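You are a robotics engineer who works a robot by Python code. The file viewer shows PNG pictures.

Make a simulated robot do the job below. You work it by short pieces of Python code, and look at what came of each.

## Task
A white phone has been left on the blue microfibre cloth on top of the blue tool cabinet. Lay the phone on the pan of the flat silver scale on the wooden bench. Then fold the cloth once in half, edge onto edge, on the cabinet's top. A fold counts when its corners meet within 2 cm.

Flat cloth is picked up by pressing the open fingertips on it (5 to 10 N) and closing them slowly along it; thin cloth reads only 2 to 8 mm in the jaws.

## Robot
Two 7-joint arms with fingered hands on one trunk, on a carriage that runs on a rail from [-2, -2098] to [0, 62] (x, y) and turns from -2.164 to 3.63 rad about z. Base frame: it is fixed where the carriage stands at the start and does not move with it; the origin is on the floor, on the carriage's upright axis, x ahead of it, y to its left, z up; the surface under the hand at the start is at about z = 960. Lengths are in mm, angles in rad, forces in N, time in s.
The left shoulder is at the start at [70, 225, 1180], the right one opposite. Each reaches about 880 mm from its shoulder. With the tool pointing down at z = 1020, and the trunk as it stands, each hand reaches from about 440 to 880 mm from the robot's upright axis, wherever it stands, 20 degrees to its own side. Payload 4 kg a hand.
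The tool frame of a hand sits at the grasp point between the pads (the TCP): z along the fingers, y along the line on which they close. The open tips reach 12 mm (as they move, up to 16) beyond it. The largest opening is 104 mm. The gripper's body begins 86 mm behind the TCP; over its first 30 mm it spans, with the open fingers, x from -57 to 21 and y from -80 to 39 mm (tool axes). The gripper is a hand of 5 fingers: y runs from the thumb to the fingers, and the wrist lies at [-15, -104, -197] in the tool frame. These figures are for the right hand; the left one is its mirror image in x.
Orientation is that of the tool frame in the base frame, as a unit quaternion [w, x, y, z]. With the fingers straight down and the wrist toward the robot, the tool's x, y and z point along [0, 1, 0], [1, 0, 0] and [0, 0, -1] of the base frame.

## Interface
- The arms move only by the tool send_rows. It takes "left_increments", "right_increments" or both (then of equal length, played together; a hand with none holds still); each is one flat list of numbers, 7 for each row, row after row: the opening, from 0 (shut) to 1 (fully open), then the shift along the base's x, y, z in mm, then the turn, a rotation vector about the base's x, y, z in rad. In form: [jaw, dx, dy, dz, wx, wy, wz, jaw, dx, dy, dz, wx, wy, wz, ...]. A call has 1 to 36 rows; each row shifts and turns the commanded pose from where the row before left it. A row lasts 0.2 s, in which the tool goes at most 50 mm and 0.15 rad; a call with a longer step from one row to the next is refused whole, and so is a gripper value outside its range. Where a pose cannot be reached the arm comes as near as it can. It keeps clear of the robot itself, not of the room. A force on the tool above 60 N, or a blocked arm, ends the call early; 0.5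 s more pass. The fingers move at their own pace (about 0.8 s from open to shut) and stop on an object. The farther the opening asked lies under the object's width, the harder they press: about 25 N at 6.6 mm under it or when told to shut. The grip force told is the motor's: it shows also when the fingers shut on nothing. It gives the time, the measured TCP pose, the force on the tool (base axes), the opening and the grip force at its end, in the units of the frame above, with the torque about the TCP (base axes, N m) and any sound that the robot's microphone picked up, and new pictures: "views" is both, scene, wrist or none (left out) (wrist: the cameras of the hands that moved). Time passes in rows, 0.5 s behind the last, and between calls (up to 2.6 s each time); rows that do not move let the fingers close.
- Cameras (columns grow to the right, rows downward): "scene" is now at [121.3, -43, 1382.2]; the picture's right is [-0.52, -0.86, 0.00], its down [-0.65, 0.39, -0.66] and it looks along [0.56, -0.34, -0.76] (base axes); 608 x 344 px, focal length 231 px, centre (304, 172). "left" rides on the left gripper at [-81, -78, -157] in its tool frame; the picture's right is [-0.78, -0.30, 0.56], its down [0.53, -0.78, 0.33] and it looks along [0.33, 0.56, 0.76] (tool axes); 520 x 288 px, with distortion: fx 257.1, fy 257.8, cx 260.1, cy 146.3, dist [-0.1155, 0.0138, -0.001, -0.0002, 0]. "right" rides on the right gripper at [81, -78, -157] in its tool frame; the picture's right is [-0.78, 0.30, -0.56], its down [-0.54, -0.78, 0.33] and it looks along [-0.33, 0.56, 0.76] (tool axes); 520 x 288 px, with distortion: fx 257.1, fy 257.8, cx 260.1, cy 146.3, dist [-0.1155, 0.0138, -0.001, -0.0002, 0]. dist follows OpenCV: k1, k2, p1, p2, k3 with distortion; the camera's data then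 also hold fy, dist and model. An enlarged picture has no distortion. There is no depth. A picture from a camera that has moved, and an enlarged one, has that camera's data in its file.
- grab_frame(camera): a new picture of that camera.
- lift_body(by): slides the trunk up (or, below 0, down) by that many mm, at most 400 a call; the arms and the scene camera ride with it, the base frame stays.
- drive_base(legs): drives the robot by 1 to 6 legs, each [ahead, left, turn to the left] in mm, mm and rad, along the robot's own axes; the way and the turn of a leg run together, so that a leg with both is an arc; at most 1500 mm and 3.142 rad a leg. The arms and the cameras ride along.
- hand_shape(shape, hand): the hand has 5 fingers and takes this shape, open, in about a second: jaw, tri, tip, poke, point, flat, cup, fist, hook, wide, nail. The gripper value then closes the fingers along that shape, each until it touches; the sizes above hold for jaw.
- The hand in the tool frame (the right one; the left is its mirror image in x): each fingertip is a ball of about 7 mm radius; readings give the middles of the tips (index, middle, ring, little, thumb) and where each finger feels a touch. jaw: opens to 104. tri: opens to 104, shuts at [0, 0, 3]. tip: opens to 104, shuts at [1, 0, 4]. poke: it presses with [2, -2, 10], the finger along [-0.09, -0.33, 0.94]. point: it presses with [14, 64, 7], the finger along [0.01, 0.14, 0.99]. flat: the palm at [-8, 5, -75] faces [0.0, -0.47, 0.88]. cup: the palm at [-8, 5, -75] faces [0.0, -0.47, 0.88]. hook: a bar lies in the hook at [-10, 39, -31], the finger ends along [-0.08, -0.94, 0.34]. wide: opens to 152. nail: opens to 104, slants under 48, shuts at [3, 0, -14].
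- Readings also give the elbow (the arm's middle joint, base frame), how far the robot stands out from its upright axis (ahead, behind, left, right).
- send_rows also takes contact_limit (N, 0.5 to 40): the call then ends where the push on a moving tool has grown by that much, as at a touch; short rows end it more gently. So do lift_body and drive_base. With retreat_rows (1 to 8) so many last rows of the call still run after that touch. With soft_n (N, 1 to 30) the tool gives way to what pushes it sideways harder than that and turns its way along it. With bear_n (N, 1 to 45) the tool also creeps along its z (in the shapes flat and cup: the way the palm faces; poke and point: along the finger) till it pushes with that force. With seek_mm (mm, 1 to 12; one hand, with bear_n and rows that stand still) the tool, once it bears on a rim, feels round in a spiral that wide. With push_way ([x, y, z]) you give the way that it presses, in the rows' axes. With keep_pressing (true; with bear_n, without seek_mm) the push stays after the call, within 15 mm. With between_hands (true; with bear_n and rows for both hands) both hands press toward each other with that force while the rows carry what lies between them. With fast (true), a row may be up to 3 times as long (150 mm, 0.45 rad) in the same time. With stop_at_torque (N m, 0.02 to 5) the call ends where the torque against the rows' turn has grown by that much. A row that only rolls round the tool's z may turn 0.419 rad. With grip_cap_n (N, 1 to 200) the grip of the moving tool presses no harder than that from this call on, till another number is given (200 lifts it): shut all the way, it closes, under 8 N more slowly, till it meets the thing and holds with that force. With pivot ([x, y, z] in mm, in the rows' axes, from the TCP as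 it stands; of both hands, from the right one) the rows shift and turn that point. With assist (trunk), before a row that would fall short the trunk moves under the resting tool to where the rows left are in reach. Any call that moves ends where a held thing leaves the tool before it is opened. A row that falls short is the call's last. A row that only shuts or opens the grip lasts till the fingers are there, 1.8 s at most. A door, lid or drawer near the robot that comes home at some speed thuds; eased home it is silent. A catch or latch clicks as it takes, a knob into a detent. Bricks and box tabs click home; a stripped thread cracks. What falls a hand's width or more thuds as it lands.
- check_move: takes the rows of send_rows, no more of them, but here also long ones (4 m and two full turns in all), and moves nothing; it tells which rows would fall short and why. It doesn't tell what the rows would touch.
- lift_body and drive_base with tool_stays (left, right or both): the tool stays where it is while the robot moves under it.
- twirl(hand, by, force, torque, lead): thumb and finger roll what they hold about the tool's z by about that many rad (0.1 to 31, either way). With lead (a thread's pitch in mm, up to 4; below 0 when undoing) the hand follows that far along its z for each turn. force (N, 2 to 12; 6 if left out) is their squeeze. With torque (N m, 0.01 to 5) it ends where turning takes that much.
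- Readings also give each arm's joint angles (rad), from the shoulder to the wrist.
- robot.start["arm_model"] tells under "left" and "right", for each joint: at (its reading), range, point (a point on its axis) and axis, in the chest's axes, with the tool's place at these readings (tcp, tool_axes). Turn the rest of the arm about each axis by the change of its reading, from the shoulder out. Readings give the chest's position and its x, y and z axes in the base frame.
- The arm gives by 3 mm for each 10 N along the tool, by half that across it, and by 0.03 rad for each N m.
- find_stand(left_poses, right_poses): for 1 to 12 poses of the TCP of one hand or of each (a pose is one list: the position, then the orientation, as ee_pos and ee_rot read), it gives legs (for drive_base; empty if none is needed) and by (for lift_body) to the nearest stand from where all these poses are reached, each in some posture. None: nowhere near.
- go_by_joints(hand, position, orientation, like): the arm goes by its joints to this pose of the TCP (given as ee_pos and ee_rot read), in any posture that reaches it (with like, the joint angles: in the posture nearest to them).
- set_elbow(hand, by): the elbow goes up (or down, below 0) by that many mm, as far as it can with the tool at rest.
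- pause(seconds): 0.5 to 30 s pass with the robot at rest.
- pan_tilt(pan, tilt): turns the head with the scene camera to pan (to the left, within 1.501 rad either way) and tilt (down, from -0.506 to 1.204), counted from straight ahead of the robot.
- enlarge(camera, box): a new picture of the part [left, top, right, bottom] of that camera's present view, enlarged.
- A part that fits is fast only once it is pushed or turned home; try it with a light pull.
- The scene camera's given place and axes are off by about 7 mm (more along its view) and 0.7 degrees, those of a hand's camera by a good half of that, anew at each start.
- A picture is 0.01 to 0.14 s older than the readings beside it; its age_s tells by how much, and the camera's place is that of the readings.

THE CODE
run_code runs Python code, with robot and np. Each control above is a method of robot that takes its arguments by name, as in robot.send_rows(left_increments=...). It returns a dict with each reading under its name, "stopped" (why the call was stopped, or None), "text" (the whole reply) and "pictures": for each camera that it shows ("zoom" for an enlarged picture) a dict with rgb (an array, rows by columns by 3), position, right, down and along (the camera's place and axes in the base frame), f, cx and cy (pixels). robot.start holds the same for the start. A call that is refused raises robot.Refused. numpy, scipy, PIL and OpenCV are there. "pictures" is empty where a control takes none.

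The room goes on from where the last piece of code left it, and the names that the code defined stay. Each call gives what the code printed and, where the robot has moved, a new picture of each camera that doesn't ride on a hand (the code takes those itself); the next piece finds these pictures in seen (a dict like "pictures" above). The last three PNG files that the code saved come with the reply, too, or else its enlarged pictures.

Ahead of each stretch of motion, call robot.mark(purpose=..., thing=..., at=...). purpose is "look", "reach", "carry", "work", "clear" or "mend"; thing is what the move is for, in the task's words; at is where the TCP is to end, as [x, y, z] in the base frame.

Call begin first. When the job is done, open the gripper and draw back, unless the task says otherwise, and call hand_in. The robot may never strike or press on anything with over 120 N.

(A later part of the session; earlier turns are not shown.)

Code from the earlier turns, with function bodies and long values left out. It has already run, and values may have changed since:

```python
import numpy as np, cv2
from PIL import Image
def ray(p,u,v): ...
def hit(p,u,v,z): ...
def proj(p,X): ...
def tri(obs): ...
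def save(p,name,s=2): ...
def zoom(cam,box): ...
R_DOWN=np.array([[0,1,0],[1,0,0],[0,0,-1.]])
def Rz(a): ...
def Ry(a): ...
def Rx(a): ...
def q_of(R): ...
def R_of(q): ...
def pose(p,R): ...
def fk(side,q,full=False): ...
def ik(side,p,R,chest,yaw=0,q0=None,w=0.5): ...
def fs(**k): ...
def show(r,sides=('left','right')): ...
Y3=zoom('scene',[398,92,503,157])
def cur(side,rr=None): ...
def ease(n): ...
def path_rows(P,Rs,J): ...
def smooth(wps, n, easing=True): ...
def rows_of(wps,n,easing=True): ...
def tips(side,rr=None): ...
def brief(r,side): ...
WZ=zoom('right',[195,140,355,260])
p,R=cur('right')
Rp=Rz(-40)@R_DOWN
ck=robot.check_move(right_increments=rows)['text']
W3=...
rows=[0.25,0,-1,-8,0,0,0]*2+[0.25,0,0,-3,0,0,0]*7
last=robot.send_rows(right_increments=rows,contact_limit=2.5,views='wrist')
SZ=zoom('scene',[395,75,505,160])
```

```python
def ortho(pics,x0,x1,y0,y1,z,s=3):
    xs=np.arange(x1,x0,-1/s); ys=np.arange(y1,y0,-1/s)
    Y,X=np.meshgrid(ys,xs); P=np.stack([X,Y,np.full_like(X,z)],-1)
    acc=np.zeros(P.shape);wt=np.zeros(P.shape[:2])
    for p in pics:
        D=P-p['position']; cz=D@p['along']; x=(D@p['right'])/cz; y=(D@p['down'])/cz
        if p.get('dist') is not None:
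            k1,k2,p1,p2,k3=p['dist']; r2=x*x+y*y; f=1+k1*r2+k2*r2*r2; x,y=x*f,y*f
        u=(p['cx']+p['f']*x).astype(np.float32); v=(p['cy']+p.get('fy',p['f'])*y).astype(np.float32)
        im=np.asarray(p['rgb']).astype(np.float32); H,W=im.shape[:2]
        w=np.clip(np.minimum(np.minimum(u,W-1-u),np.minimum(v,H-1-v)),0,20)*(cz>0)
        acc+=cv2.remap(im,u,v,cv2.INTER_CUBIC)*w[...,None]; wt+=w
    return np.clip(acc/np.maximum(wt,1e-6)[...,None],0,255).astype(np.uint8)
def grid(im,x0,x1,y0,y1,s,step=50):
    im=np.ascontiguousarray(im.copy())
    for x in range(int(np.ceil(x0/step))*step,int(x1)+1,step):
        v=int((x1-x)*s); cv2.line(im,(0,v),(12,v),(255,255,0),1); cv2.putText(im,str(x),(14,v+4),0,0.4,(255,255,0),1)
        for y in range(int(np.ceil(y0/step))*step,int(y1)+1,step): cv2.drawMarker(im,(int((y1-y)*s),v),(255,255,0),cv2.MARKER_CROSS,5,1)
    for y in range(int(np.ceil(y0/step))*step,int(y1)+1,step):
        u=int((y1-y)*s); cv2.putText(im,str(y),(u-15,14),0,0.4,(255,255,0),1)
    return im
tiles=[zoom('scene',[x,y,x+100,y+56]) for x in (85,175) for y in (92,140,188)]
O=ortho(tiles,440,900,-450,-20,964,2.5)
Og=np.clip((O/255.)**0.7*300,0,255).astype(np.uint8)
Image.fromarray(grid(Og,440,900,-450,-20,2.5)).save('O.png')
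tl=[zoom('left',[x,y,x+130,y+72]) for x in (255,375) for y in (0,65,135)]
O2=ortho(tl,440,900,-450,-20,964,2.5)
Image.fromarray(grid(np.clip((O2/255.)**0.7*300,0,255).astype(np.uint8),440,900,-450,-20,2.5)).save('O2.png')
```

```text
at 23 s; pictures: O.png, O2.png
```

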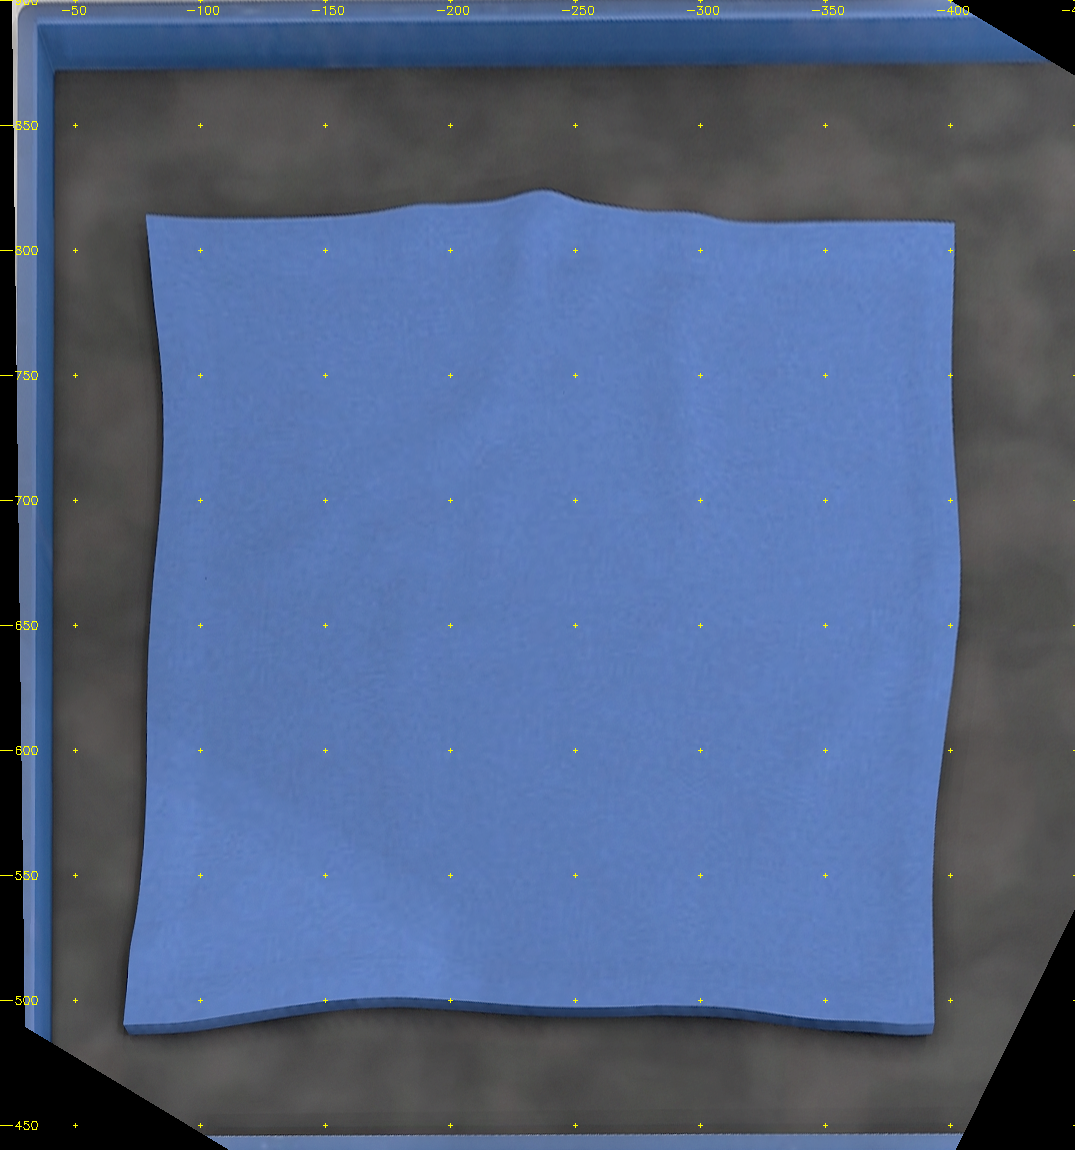

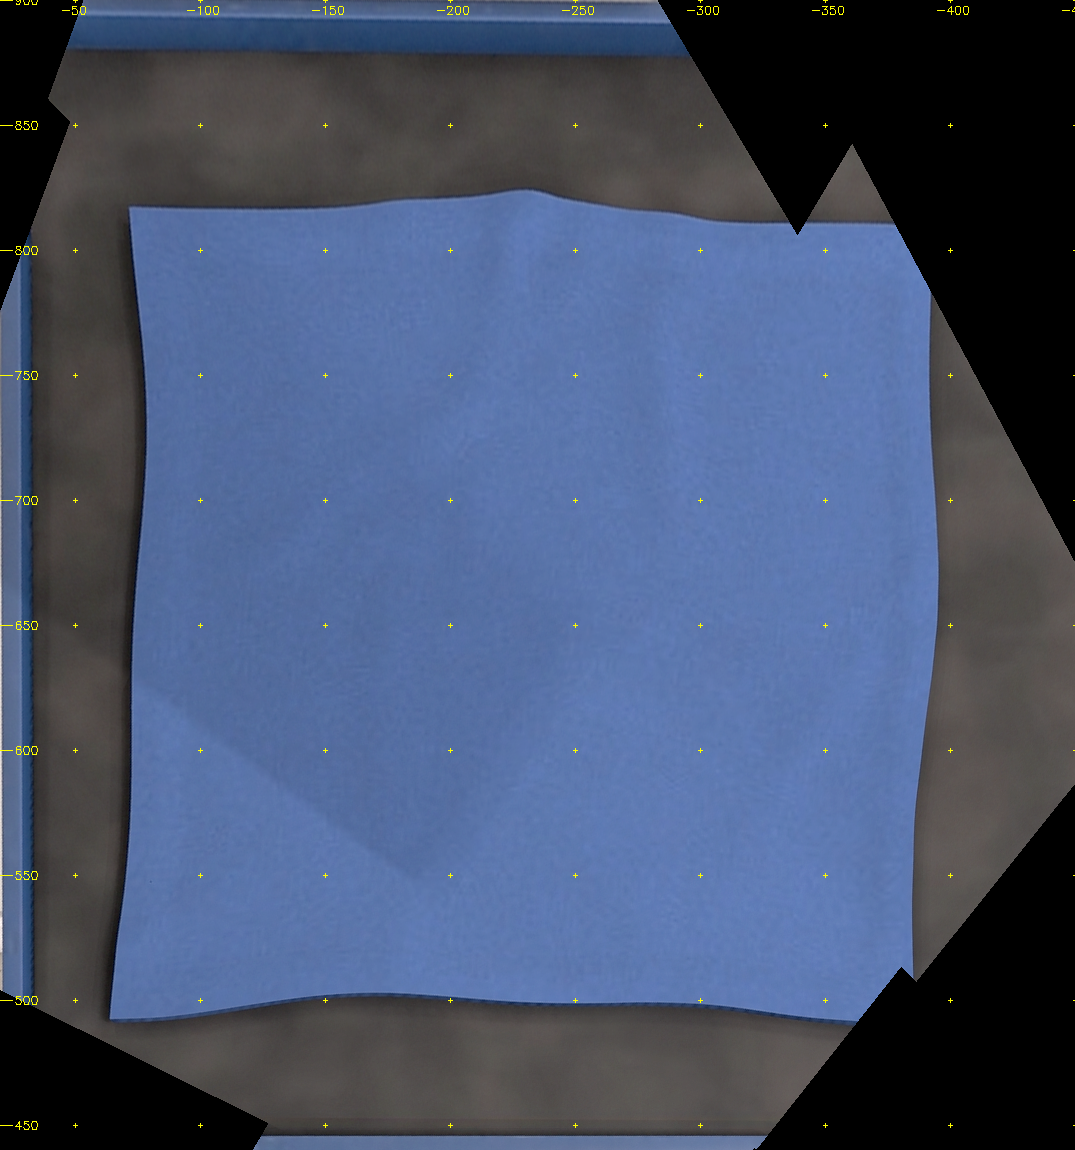

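```python
robot.mark(purpose='clear',thing='white phone',at=[440,-1005,1000])
rows=[0.45,0,0,0,0,0,0]+[0.57,0,0,0,0,0,0]+[0.57,0,0,8,0,0,0]+[0.57,0,0,22,0,0,0]+[0.57,5,10,36,0,0,0]
last=robot.send_rows(right_increments=rows,grip_cap_n=200,views='wrist')
brief(last,'right')
SZ=zoom('scene',[395,75,505,160]); save(SZ,'SZ.png')
pR,RR=cur('right'); pL,RL=cur('left')
nR=20
rowsR=rows_of([(pR,RR,.57),([480,-900,1050],Rz(-32)@R_DOWN,.57),([620,-480,1060],Rz(-4)@R_DOWN,.57),([652,-382,1015],R_DOWN,.57)],nR)
rowsL=rows_of([(pL,RL,1.),([610,-97,1100],R_DOWN,.6),([652,-100,1015],R_DOWN,.57)],nR)
def after(y):
    return rows_of([([652,y,1015],R_DOWN,.57),([652,y,975],R_DOWN,.57)],1)+rows_of([([652,y,975],R_DOWN,0),([700,y,1125],R_DOWN,0)],4)+rows_of([([700,y,1125],R_DOWN,0),([550,y,985],Ry(-30)@R_DOWN,0)],8)
print(robot.check_move(right_increments=rowsR+after(-382),left_increments=rowsL+after(-100))['text'])
```

```text
t 25.4 stopped None
  right ee_pos [441.5, -1005.2, 998.7]
  right ee_rot [0.001, 0.907, 0.422, -0.001]
  right force [-0.7, -0.7, 1.1]
  right wrist_torque [0.0, -0.03, 0.02]
  right width 57.7
  right grip_force 0.0
  right fingertips [[6.0, 35.6, 3.5], [-11.4, 36.8, 4.7], [-27.6, 37.5, -0.2], [-42.3, 39.0, -11.2], [0.0, -38.2, 2.9]]
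  right joint angles [-0.166, 1.363, 0.529, 1.26, 1.08, -1.216, 0.281]
rows 20 max step 43.4 max turn 0.047
rows 20 max step 17.9 max turn 0.0
rows 1 max step 40.0 max turn 0.0
rows 4 max step 46.8 max turn 0.0
rows 8 max step 31.7 max turn 0.081
rows 1 max step 40.0 max turn 0.0
rows 4 max step 46.8 max turn 0.0
rows 8 max step 31.7 max turn 0.081
right hand would fall short: row 20, 21, 23, 24, 25 (row 20: joint 1, 2 at its end (1 is at the shoulder); short by 7.0 mm and 0.0 rad; another posture of the arm reaches the last pose; with assist the robot looks for a place from which the rows are in reach)
left fingertips at the last pose, as now bent (base frame): [[601.0, -106.0, 1012.0], [602.0, -89.0, 1012.0], [601.0, -72.0, 1016.0], [589.0, -57.0, 1030.0], [499.0, -100.0, 954.0]]
right fingertips at the last pose, as now bent (base frame): [[582.0, -376.0, 998.0], [582.0, -393.0, 998.0], [581.0, -410.0, 1002.0], [577.0, -424.0, 1013.0], [518.0, -382.0, 962.0]]
at 25 s; pictures: scene, SZ.png
```

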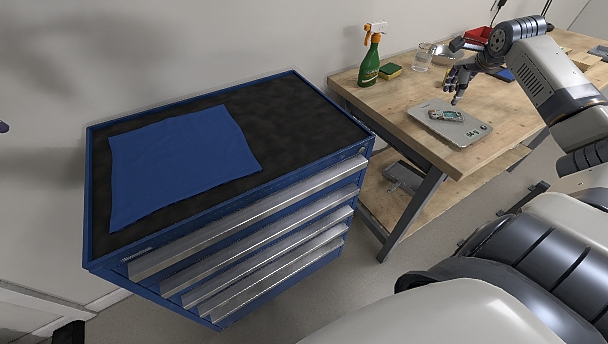

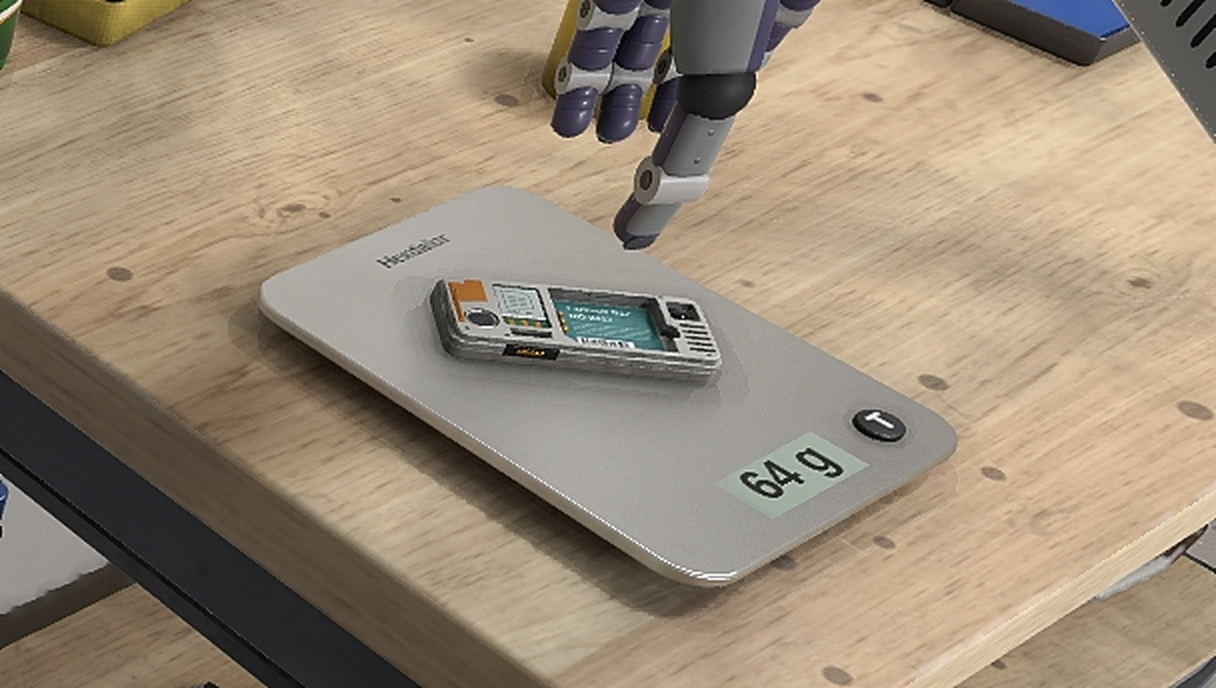

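```python
ch=np.array(last['chest position']); q0=np.array(last['right_joint angles'])
print(fk('right',q0)[0]+ch, last['right_ee_pos'])
for tgt in ([640,-400,1080],[652,-382,1040]):
  for seed in ([1.4,0.8,-1.3,1.7,0.9,-1.4,1.1],[1.1,0.7,-1.0,1.6,1.0,-1.4,1.0],[1.6,0.7,-1.1,1.6,1.2,-1.6,1.0]):
    q1,e,mg=ik('right',tgt,R_DOWN,ch,q0=seed); print(tgt,q1,round(e,2),round(mg,2),'elbow',fk('right',q1,True)[2][3]+ch)
    out=[]
    for s in np.linspace(0,1,11):
        T,RT,pts=fk('right',q0+(q1-q0)*s,True); out.append(np.r_[T+ch,np.degrees(np.arccos(-RT[2,2])),pts[3]+ch].round(0).astype(int).tolist())
    print(out)
```

```text
[  441.36 -1006.58   997.45] [441.5, -1005.2, 998.7]
[640, -400, 1080] [ 1.55  0.65 -1.25  1.64  1.05 -1.5   0.93] 0.0 0.5 elbow [ 353.03 -659.85 1179.47]
code23:9: RuntimeWarning: invalid value encountered in arccos
  T,RT,pts=fk('right',q0+(q1-q0)*s,True); out.append(np.r_[T+ch,np.degrees(np.arccos(-RT[2,2])),pts[3]+ch].round(0).astype(int).tolist())
code23:9: RuntimeWarning: invalid value encountered in cast
  T,RT,pts=fk('right',q0+(q1-q0)*s,True); out.append(np.r_[T+ch,np.degrees(np.arccos(-RT[2,2])),pts[3]+ch].round(0).astype(int).tolist())
[[441, -1007, 997, 0, 77, -805, 1116], [464, -964, 962, 6, 89, -799, 1091], [496, -910, 937, 11, 110, -791, 1069], [533, -847, 924, 15, 137, -780, 1054], [570, -777, 924, 18, 169, -768, 1045], [603, -703, 937, 20, 205, -753, 1045], [629, -630, 960, 19, 242, -737, 1054], [644, -559, 989, 17, 277, -720, 1073], [650, -496, 1021, 13, 309, -701, 1101], [648, -442, 1052, 7, 335, -681, 1137], [640, -400, 1080, -9223372036854775808, 353, -660, 1179]]
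[640, -400, 1080] [ 1.41  0.59 -1.04  1.64  0.93 -1.62  0.86] 0.0 0.39 elbow [ 359.47 -646.22 1141.75]
[[441, -1007, 997, 0, 77, -805, 1116], [459, -967, 961, 5, 88, -799, 1089], [487, -916, 933, 10, 107, -790, 1066], [521, -856, 917, 15, 132, -779, 1047], [556, -790, 915, 17, 164, -765, 1035], [589, -719, 925, 19, 199, -750, 1032], [617, -647, 946, 19, 236, -732, 1036], [636, -577, 976, 17, 273, -713, 1050], [646, -511, 1010, 13, 307, -692, 1073], [646, -451, 1046, 7, 336, -669, 1104], [640, -400, 1080, -9223372036854775808, 359, -646, 1142]]
[640, -400, 1080] [ 1.54  0.64 -1.22  1.64  1.04 -1.52  0.92] 0.0 0.49 elbow [ 353.89 -658.54 1174.71]
[[441, -1007, 997, 0, 77, -805, 1116], [464, -964, 962, 6, 89, -799, 1091], [495, -911, 936, 11, 109, -791, 1069], [532, -848, 923, 15, 136, -780, 1053], [568, -779, 923, 18, 168, -768, 1044], [601, -705, 936, 20, 204, -753, 1043], [627, -632, 959, 19, 241, -737, 1052], [643, -562, 988, 17, 276, -719, 1070], [649, -498, 1020, 13, 309, -700, 1098], [648, -443, 1051, 7, 335, -680, 1133], [640, -400, 1080, -9223372036854775808, 354, -659, 1175]]
[652, -382, 1040] [ 1.5   0.6  -1.29  1.61  0.98 -1.44  0.96] 0.0 0.57 elbow [ 360.98 -646.72 1162.06]
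[[441, -1007, 997, 0, 77, -805, 1116], [463, -965, 956, 6, 89, -799, 1089], [494, -911, 925, 11, 109, -790, 1066], [531, -847, 906, 15, 136, -778, 1048], [570, -776, 901, 18, 169, -765, 1038], [604, -700, 910, 20, 205, -749, 1036], [632, -623, 929, 19, 243, -731, 1043], [649, -550, 955, 17, 279, -712, 1060], [657, -483, 984, 13, 313, -691, 1087], [657, -426, 1013, 7, 340, -669, 1121], [652, -382, 1040, -9223372036854775808, 361, -647, 1162]]
[652, -382, 1040] [ 1.36  0.55 -1.08  1.61  0.87 -1.55  0.88] 0.0 0.46 elbow [ 363.82 -633.9  1123.46]
[[441, -1007, 997, 0, 77, -805, 1116], [458, -968, 955, 5, 87, -798, 1088], [485, -918, 922, 10, 106, -789, 1063], [519, -857, 900, 14, 131, -777, 1042], [555, -790, 893, 17, 163, -762, 1029], [590, -717, 898, 19, 198, -745, 1023], [619, -642, 915, 18, 236, -726, 1026], [641, -569, 941, 16, 273, -705, 1038], [653, -499, 973, 13, 308, -683, 1059], [656, -436, 1007, 7, 339, -659, 1088], [652, -382, 1040, -9223372036854775808, 364, -634, 1123]]
[652, -382, 1040] [ 1.48  0.6  -1.26  1.61  0.97 -1.46  0.95] 0.0 0.55 elbow [ 361.39 -645.55 1157.3 ]
[[441, -1007, 997, 0, 77, -805, 1116], [462, -965, 956, 6, 89, -799, 1089], [493, -912, 925, 11, 108, -790, 1066], [530, -848, 906, 15, 135, -778, 1048], [568, -777, 900, 18, 168, -764, 1037], [602, -702, 908, 19, 204, -749, 1034], [630, -626, 927, 19, 242, -731, 1041], [648, -552, 953, 17, 279, -711, 1058], [657, -485, 983, 13, 312, -691, 1083], [657, -428, 1012, 7, 340, -668, 1117], [652, -382, 1040, -9223372036854775808, 361, -646, 1157]]
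at 25 s; pictures: none, as the robot has not moved
```

```python
import io,contextlib
def quiet(f,*a,**k):
    with contextlib.redirect_stdout(io.StringIO()): return f(*a,**k)
cands={
'fwd':[(pR,RR,.57),([560,-900,1025],Rz(-35)@R_DOWN,.57),([690,-650,1025],Rz(-15)@R_DOWN,.57),([652,-382,1015],R_DOWN,.57)],
'fwd2':[(pR,RR,.57),([560,-900,1025],Rz(-15)@R_DOWN,.57),([680,-650,1025],Rz(0)@R_DOWN,.57),([652,-382,1015],R_DOWN,.57)],
'fwd3':[(pR,RR,.57),([580,-880,1020],Rz(-45)@R_DOWN,.57),([720,-650,1020],Rz(-40)@R_DOWN,.57),([652,-382,1015],R_DOWN,.57)],
'low':[(pR,RR,.57),([500,-880,1015],Rz(-30)@R_DOWN,.57),([600,-600,1015],Rz(-12)@R_DOWN,.57),([652,-382,1015],R_DOWN,.57)],
'tilt':[(pR,RR,.57),([520,-880,1030],Rz(-35)@Ry(-20)@R_DOWN,.57),([650,-620,1030],Rz(-15)@Ry(-25)@R_DOWN,.57),([652,-382,1015],R_DOWN,.57)],
'tilt2':[(pR,RR,.57),([560,-880,1035],Rz(-35)@Ry(-25)@R_DOWN,.57),([720,-620,1035],Rz(-15)@Ry(-25)@R_DOWN,.57),([652,-382,1015],R_DOWN,.57)],
}
for k,w in cands.items():
    rr=quiet(rows_of,w,22)
    print(k,robot.check_move(right_increments=rr+quiet(after,-382))['text'].split('\n')[0])
```

```text
fwd every row is in reach
fwd2 every row is in reach
fwd3 every row is in reach
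low every row is in reach
tilt every row is in reach
tilt2 every row is in reach
at 25 s; pictures: scene
```

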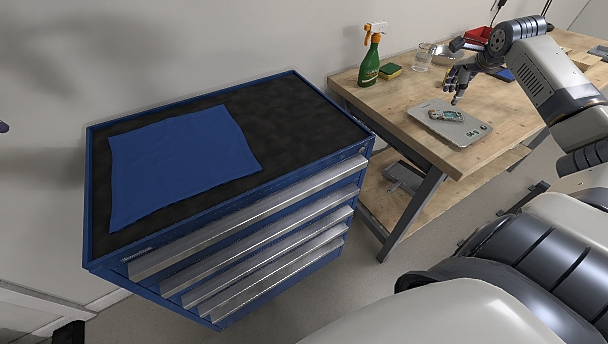

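```python
wR=[(pR,RR,.57),([540,-890,1025],Rz(-33)@R_DOWN,.57),([650,-630,1025],Rz(-13)@R_DOWN,.57),([652,-382,1015],R_DOWN,.57)]
nR=20
rowsR=rows_of(wR,nR)
rowsL=rows_of([(pL,RL,1.),([600,-97,1110],R_DOWN,.62),([652,-100,1015],R_DOWN,.57)],nR)
t1=robot.check_move(right_increments=rowsR+[.57,130,0,0,0,0,0])['text'].split('\n')[0]; print(t1)
t2=robot.check_move(right_increments=rowsR+quiet(after,-382),left_increments=rowsL+quiet(after,-100))['text'].split('\n')[0]; print(t2)
if t1.startswith('every') and t2.startswith('every'):
    robot.mark(purpose='reach',thing='blue microfibre cloth',at=[652,-382,975])
    last=robot.send_rows(right_increments=rowsR,left_increments=rowsL,views='both')
    show(last)
    WL=last['pictures']['left'];WR=last['pictures']['right'];save(WL,'WL.png');save(WR,'WR.png')
```

```text
rows 20 max step 44.1 max turn 0.053
rows 20 max step 17.7 max turn 0.0
every row is in reach
right hand would fall short: row 20, 21, 23, 24, 25 (row 20: joint 1, 2 at its end (1 is at the shoulder); short by 8.0 mm and 0.0 rad; another posture of the arm reaches the last pose; with assist the robot looks for a place from which the rows are in reach)
at 25 s; pictures: scene
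```

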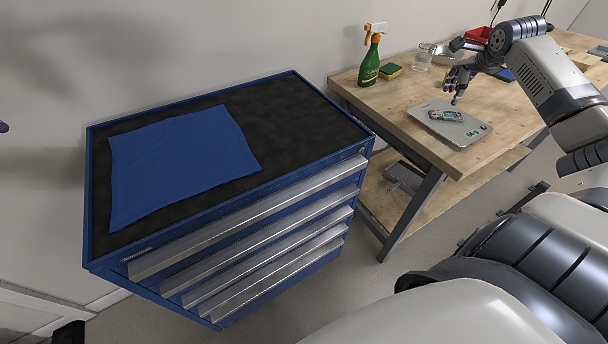

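```python
cands['mid']=wR
for n in (20,):
  rl=quiet(rows_of,[(pL,RL,1.),([600,-97,1110],R_DOWN,.62),([652,-100,1015],R_DOWN,.57)],n)
  for k,w in cands.items():
    rr=quiet(rows_of,w,n)
    print(k,'| both',robot.check_move(right_increments=rr+quiet(after,-382),left_increments=rl+quiet(after,-100))['text'].split('\n')[0][:110])
    print(k,'| one ',robot.check_move(right_increments=rr+quiet(after,-382))['text'].split('\n')[0][:110])
    print(k,'| ext ',robot.check_move(right_increments=rr+[.57,130,0,0,0,0,0],left_increments=rl+[.57,130,0,0,0,0,0])['text'].split('\n')[0][:110])
```

```text
fwd | both right hand would fall short: row 20, 21, 23, 24, 25 (row 20: joint 1, 2 at its end (1 is at the shoulder); sho
fwd | one  every row is in reach
fwd | ext  right hand would fall short: row 20, 21 (row 20: joint 1, 2 at its end (1 is at the shoulder); short by 12.0 m
fwd2 | both right hand would fall short: row 20, 21, 23, 24, 25 (row 20: joint 1, 2 at its end (1 is at the shoulder); sho
fwd2 | one  every row is in reach
fwd2 | ext  right hand would fall short: row 20, 21 (row 20: joint 1, 2 at its end (1 is at the shoulder); short by 10.0 m
fwd3 | both right hand would fall short: row 20, 21, 23, 24, 25 (row 20: joint 1, 2 at its end (1 is at the shoulder); sho
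fwd3 | one  every row is in reach
fwd3 | ext  right hand would fall short: row 20, 21 (row 20: joint 1, 2 at its end (1 is at the shoulder); short by 25.0 m
low | both right hand would fall short: row 20, 21, 23, 24, 25 (row 20: joint 1, 2 at its end (1 is at the shoulder); sho
low | one  every row is in reach
low | ext  right hand would fall short: row 20, 21 (row 20: joint 1, 2 at its end (1 is at the shoulder); short by 7.0 mm
tilt | both every row is in reach
tilt | one  every row is in reach
tilt | ext  every row is in reach
tilt2 | both every row is in reach
tilt2 | one  every row is in reach
tilt2 | ext  every row is in reach
mid | both right hand would fall short: row 20, 21, 23, 24, 25 (row 20: joint 1, 2 at its end (1 is at the shoulder); sho
mid | one  every row is in reach
mid | ext  right hand would fall short: row 20, 21 (row 20: joint 1, 2 at its end (1 is at the shoulder); short by 8.0 mm
at 25 s; pictures: scene
```

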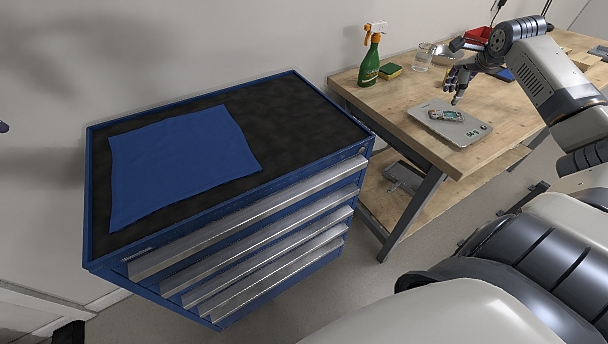

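```python
rowsR=rows_of(cands['tilt'],20)
rowsL=rows_of([(pL,RL,1.),([600,-97,1110],R_DOWN,.62),([652,-100,1015],R_DOWN,.57)],20)
robot.mark(purpose='reach',thing='blue microfibre cloth',at=[652,-382,975])
last=robot.send_rows(right_increments=rowsR,left_increments=rowsL,views='both')
show(last); print(last['chest position'])
WL=last['pictures']['left'];WR=last['pictures']['right'];save(WL,'WL.png');save(WR,'WR.png')
```

```text
rows 20 max step 44.1 max turn 0.084
rows 20 max step 17.7 max turn 0.0
t 30.0 stopped None
left pos [ 652.3  -99.4 1014.9] rot [0.   0.71 0.71 0.  ] F [-0.7, -0.7, 0.4] w 60.0 g 0.0 q [ 1.52  0.64 -1.4   1.63  1.   -1.35  1.  ] elb [354.1, 167.9, 1166.2]
right pos [ 649.7 -382.  1014.2] rot [-0.    0.71  0.71  0.  ] F [-0.5, -0.2, 0.9] w 57.7 g 0.1 q [ 1.06  0.39 -0.7   1.63  0.56 -1.71  0.67] elb [353.5, -584.6, 1035.8]
[0.3, -244.9, 1176.3]
at 30 s; pictures: scene, WL.png, WR.png
```

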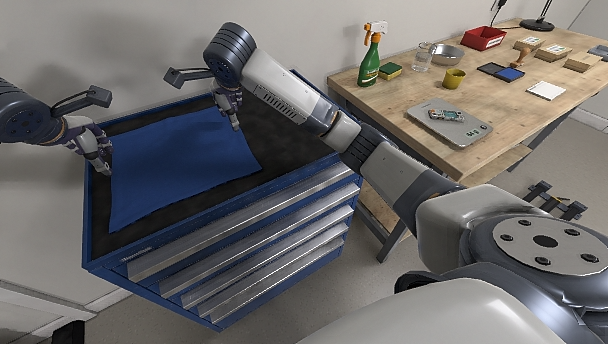

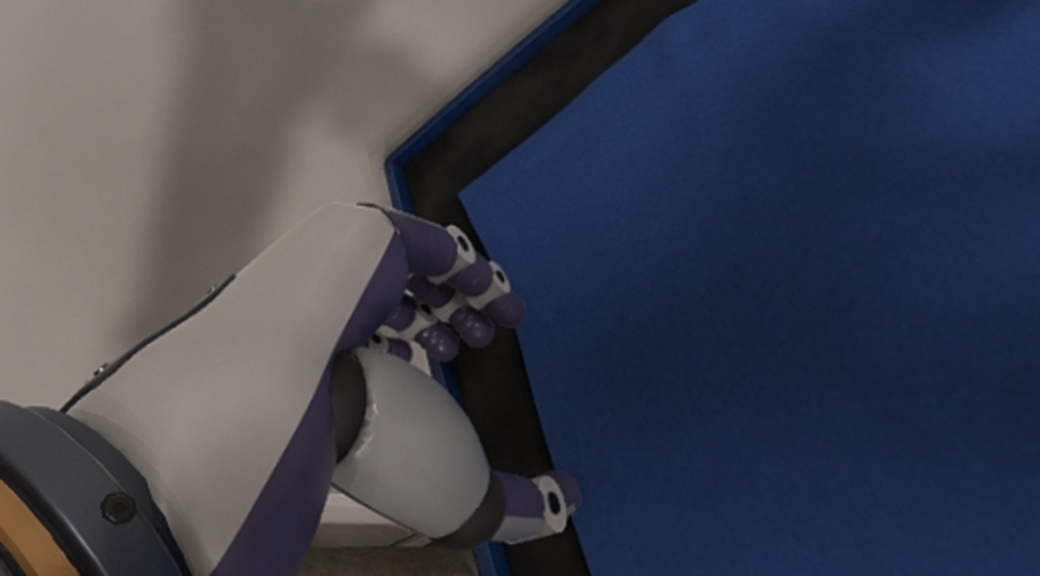

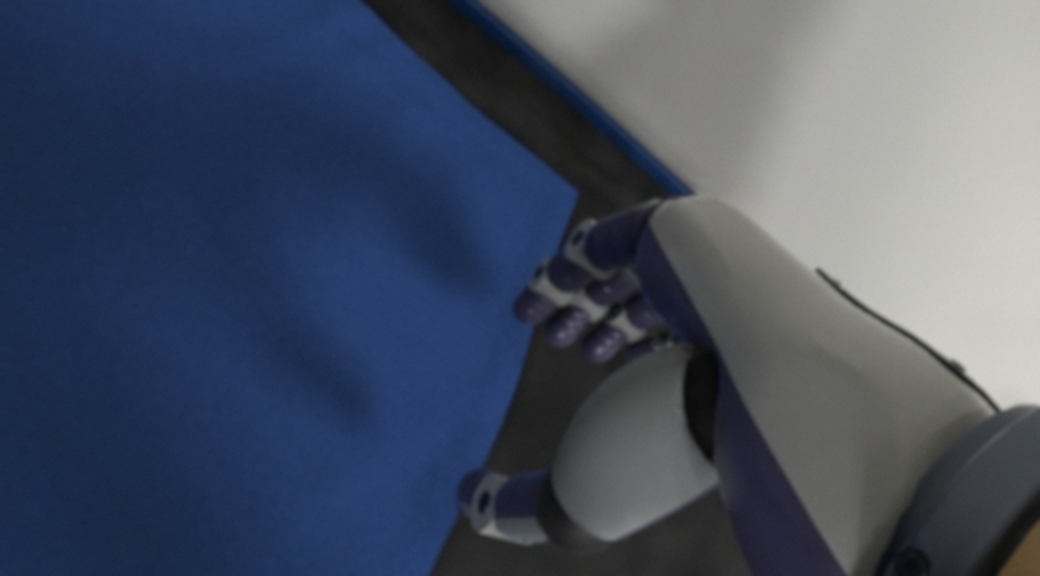

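```python
last=robot.set_elbow(hand='right',by=115)
show(last); print(last['chest position'])
WL=robot.grab_frame(camera='left')['pictures']['left'];WR=robot.grab_frame(camera='right')['pictures']['right']
ext=(440,900,-450,-20)
def enh(O): return np.clip((O/255.)**0.6*300,0,255).astype(np.uint8)
def mark_tips(im,ext,s):
    for sd in ('left','right'):
        for t in tips(sd): cv2.circle(im,(int((ext[3]-t[1])*s),int((ext[1]-t[0])*s)),int(7*s),(255,80,80),1)
    return im
for nm,p in (('OL',WL),('OR',WR)):
    Image.fromarray(mark_tips(grid(enh(ortho([p],*ext,964.5,2.)),*ext,2.),ext,2.)).save(nm+'.png')
tiles=[zoom('scene',[x,y,x+100,y+56]) for x in (85,175) for y in (92,140,188)]
Image.fromarray(mark_tips(grid(enh(ortho(tiles,*ext,964.5,2.)),*ext,2.),ext,2.)).save('OS.png')
```

```text
t 31.6 stopped None
left pos [ 652.3  -99.5 1014.8] rot [0.   0.71 0.71 0.  ] F [-0.7, 0.1, 1.0] w 60.0 g 0.0 q [ 1.52  0.64 -1.4   1.63  1.   -1.35  1.  ] elb [354.7, 167.6, 1169.5]
right pos [ 650.2 -382.7 1013.5] rot [0.   0.71 0.71 0.  ] F [-1.0, -0.5, 0.1] w 57.7 g 0.1 q [ 1.46  0.61 -1.32  1.63  0.95 -1.4   0.99] elb [355.2, -648.2, 1152.8]
[-0.6, -244.3, 1181.0]
at 32 s; pictures: scene, OL.png, OR.png, OS.png
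```

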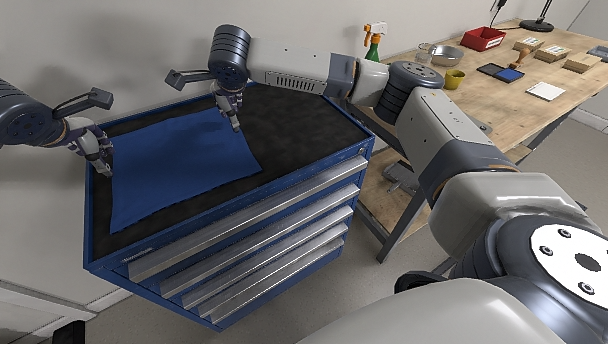

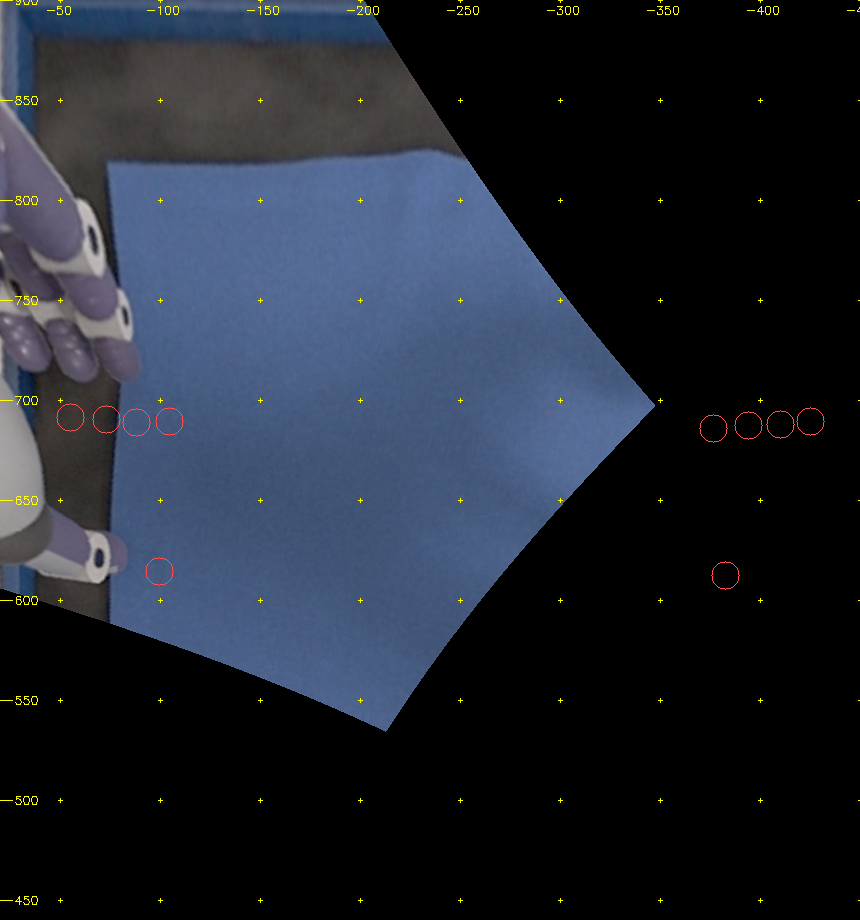

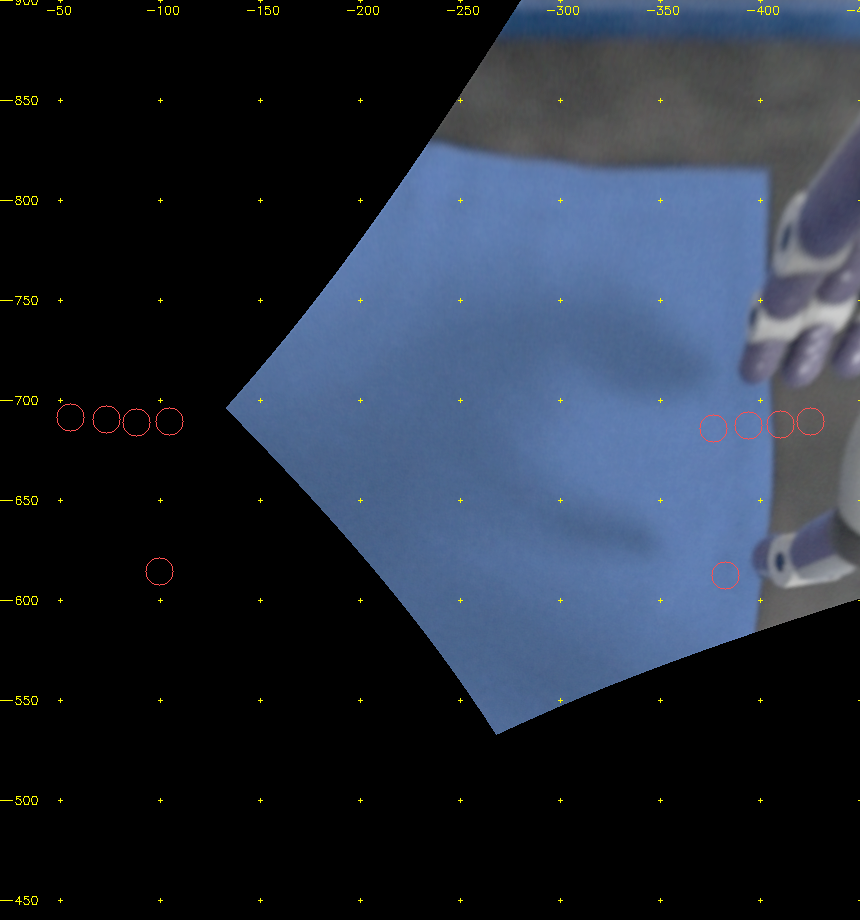

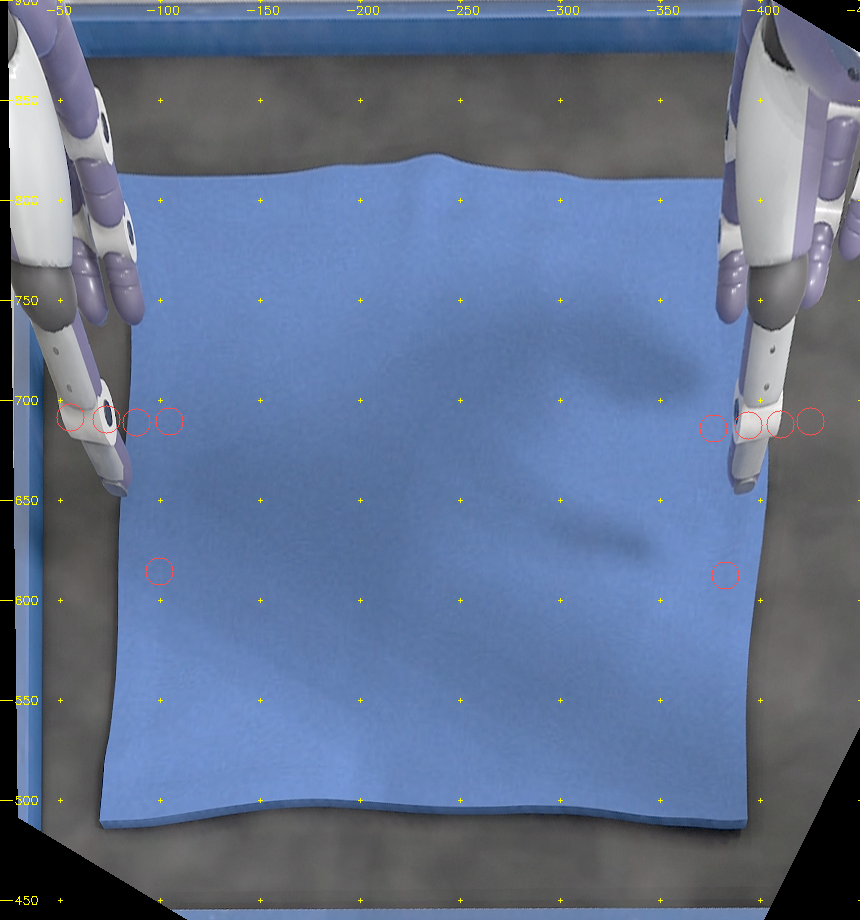

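```python
pR,RR=cur('right'); pL,RL=cur('left')
rowsR=rows_of([(pR,RR,.57),([655,-382,995],R_DOWN,.57),([656,-382,977],R_DOWN,.57)],5)
rowsL=rows_of([(pL,RL,.57),([657,-100,995],R_DOWN,.57),([658,-100,977],R_DOWN,.57)],5)
last=robot.send_rows(right_increments=rowsR,left_increments=rowsL)
show(last)
robot.mark(purpose='work',thing='blue microfibre cloth',at=[656,-382,972])
rows=[0.57,0,0,0,0,0,0]*4
last=robot.send_rows(right_increments=rows,left_increments=rows,bear_n=7)
brief(last,'left');brief(last,'right')
```

```text
rows 5 max step 9.1 max turn 0.001
rows 5 max step 9.4 max turn 0.0
t 33.0 stopped None
left pos [656.  -99.1 978.9] rot [0.   0.71 0.71 0.  ] F [-0.2, -0.5, 0.3] w 60.0 g 0.1 q [ 1.46  0.64 -1.42  1.61  0.94 -1.29  1.02] elb [355.4, 166.7, 1151.5]
right pos [ 657.4 -381.1  978.1] rot [0.   0.71 0.71 0.  ] F [0.5, -0.6, 0.3] w 57.7 g 0.1 q [ 1.4   0.6  -1.34  1.6   0.89 -1.34  1.  ] elb [356.2, -649.1, 1135.7]
t 34.0 stopped None
  left ee_pos [656.4, -100.6, 973.7]
  left ee_rot [0.003, 0.708, 0.706, 0.001]
  left force [0.7, 0.0, 6.6]
  left mean force [0.29, -0.03, 2.19]
  left wrist_torque [-0.04, 0.0, -0.01]
  left width 60.0
  left grip_force 0.1
  left fingertips [[-5.3, 36.9, 3.8], [11.1, 36.3, 3.6], [26.3, 37.9, -0.2], [44.0, 39.0, -12.7], [-0.3, -38.2, 3.5]]
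  left joint angles [1.442, 0.637, -1.422, 1.611, 0.925, -1.281, 1.025]
t 34.0 stopped None
  right ee_pos [657.0, -380.3, 972.8]
  right ee_rot [0.002, 0.707, 0.707, 0.004]
  right force [-0.7, -0.3, 4.5]
  right mean force [0.14, 0.21, 2.79]
  right wrist_torque [-0.03, -0.06, -0.01]
  right width 58.7
  right grip_force 0.1
  right fingertips [[6.0, 35.6, 3.5], [-11.4, 36.9, 4.5], [-27.6, 37.5, -0.2], [-42.3, 39.0, -11.2], [-0.2, -36.6, 3.2]]
  right joint angles [1.384, 0.604, -1.34, 1.602, 0.878, -1.328, 1.005]
at 34 s; pictures: scene
```

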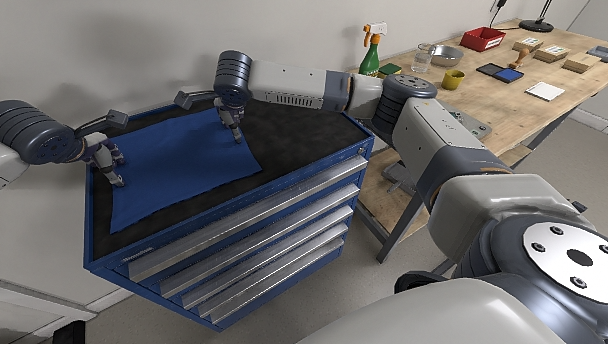

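```python
rows=[0.57,0,0,0,0,0,0]*1
for j in np.linspace(0.57,0,12)[1:]: rows+=[float(j),0,0,0,0,0,0]
rows+=[0,0,0,0,0,0,0]*2
last=robot.send_rows(right_increments=rows,left_increments=rows,bear_n=7,views='both')
brief(last,'left');brief(last,'right')
a=zoom('left',[150,130,370,270]); b=zoom('right',[150,130,370,270])
Image.fromarray(np.hstack([enh(a['rgb']),enh(b['rgb'])])).save('H.png')
SZ=zoom('scene',[70,85,290,245]); save(SZ,'SZ.png')
```

```text
t 40.0 stopped None
  left ee_pos [656.5, -101.4, 973.3]
  left ee_rot [0.005, 0.708, 0.706, 0.001]
  left force [-0.2, -2.5, 8.1]
  left mean force [0.53, 0.08, 6.81]
  left wrist_torque [-0.06, -0.1, -0.02]
  left width 7.0
  left grip_force 24.7
  left fingertips [[-5.0, 12.8, 3.6], [11.5, 11.0, 3.0], [26.5, 7.1, -0.2], [42.0, 9.5, -12.1], [-1.2, -3.6, 0.4]]
  left joint angles [1.44, 0.637, -1.421, 1.613, 0.922, -1.278, 1.026]
t 40.0 stopped None
  right ee_pos [656.3, -380.1, 973.3]
  right ee_rot [0.002, 0.708, 0.706, 0.006]
  right force [1.1, 0.9, 8.1]
  right mean force [0.42, -0.07, 6.79]
  right wrist_torque [0.04, -0.1, -0.01]
  right width 9.4
  right grip_force 24.9
  right fingertips [[6.4, 12.5, 4.0], [-10.0, 11.7, 2.0], [-28.0, 8.4, 1.2], [-42.3, 10.2, -12.0], [1.7, -3.0, -0.7]]
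  right joint angles [1.381, 0.602, -1.337, 1.604, 0.873, -1.326, 1.009]
at 40 s; pictures: scene, H.png, SZ.png
```

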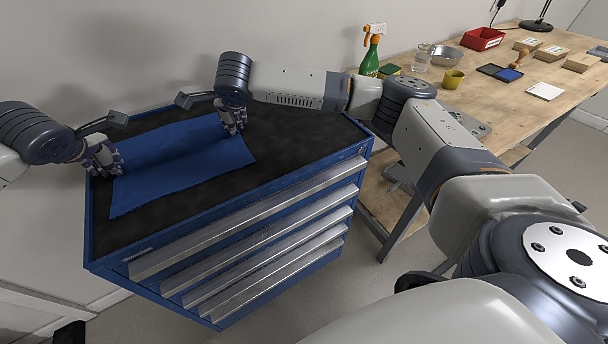

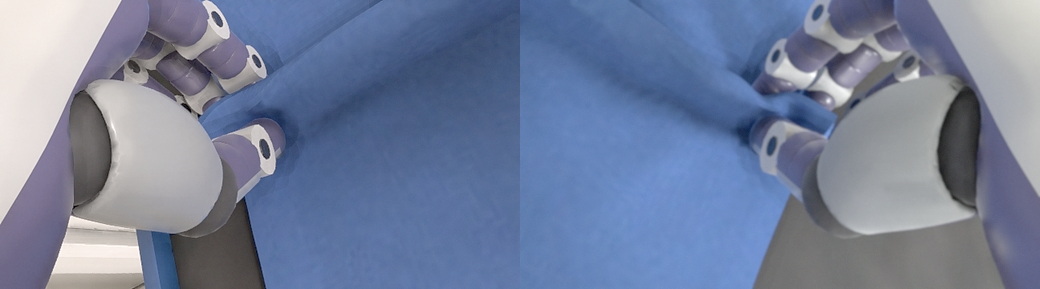

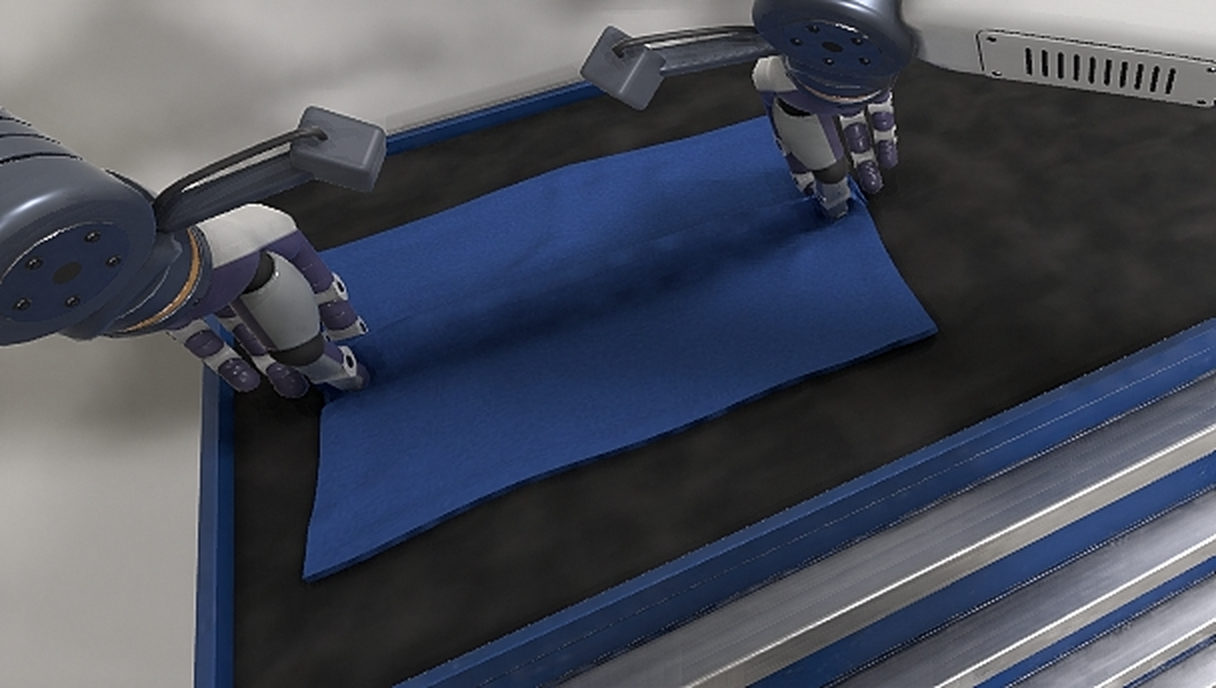

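```python
WL=last['pictures']['left'];WR=last['pictures']['right']
for nm,p in (('OL',WL),('OR',WR)):
    Image.fromarray(mark_tips(grid(enh(ortho([p],*ext,964.5,2.)),*ext,2.),ext,2.)).save(nm+'.png')
tiles=[zoom('scene',[x,y,x+100,y+56]) for x in (85,175) for y in (92,140,188)]
Image.fromarray(mark_tips(grid(enh(ortho(tiles,*ext,964.5,2.)),*ext,2.),ext,2.)).save('OS.png')
```

```text
at 40 s; pictures: OL.png, OR.png, OS.png
```

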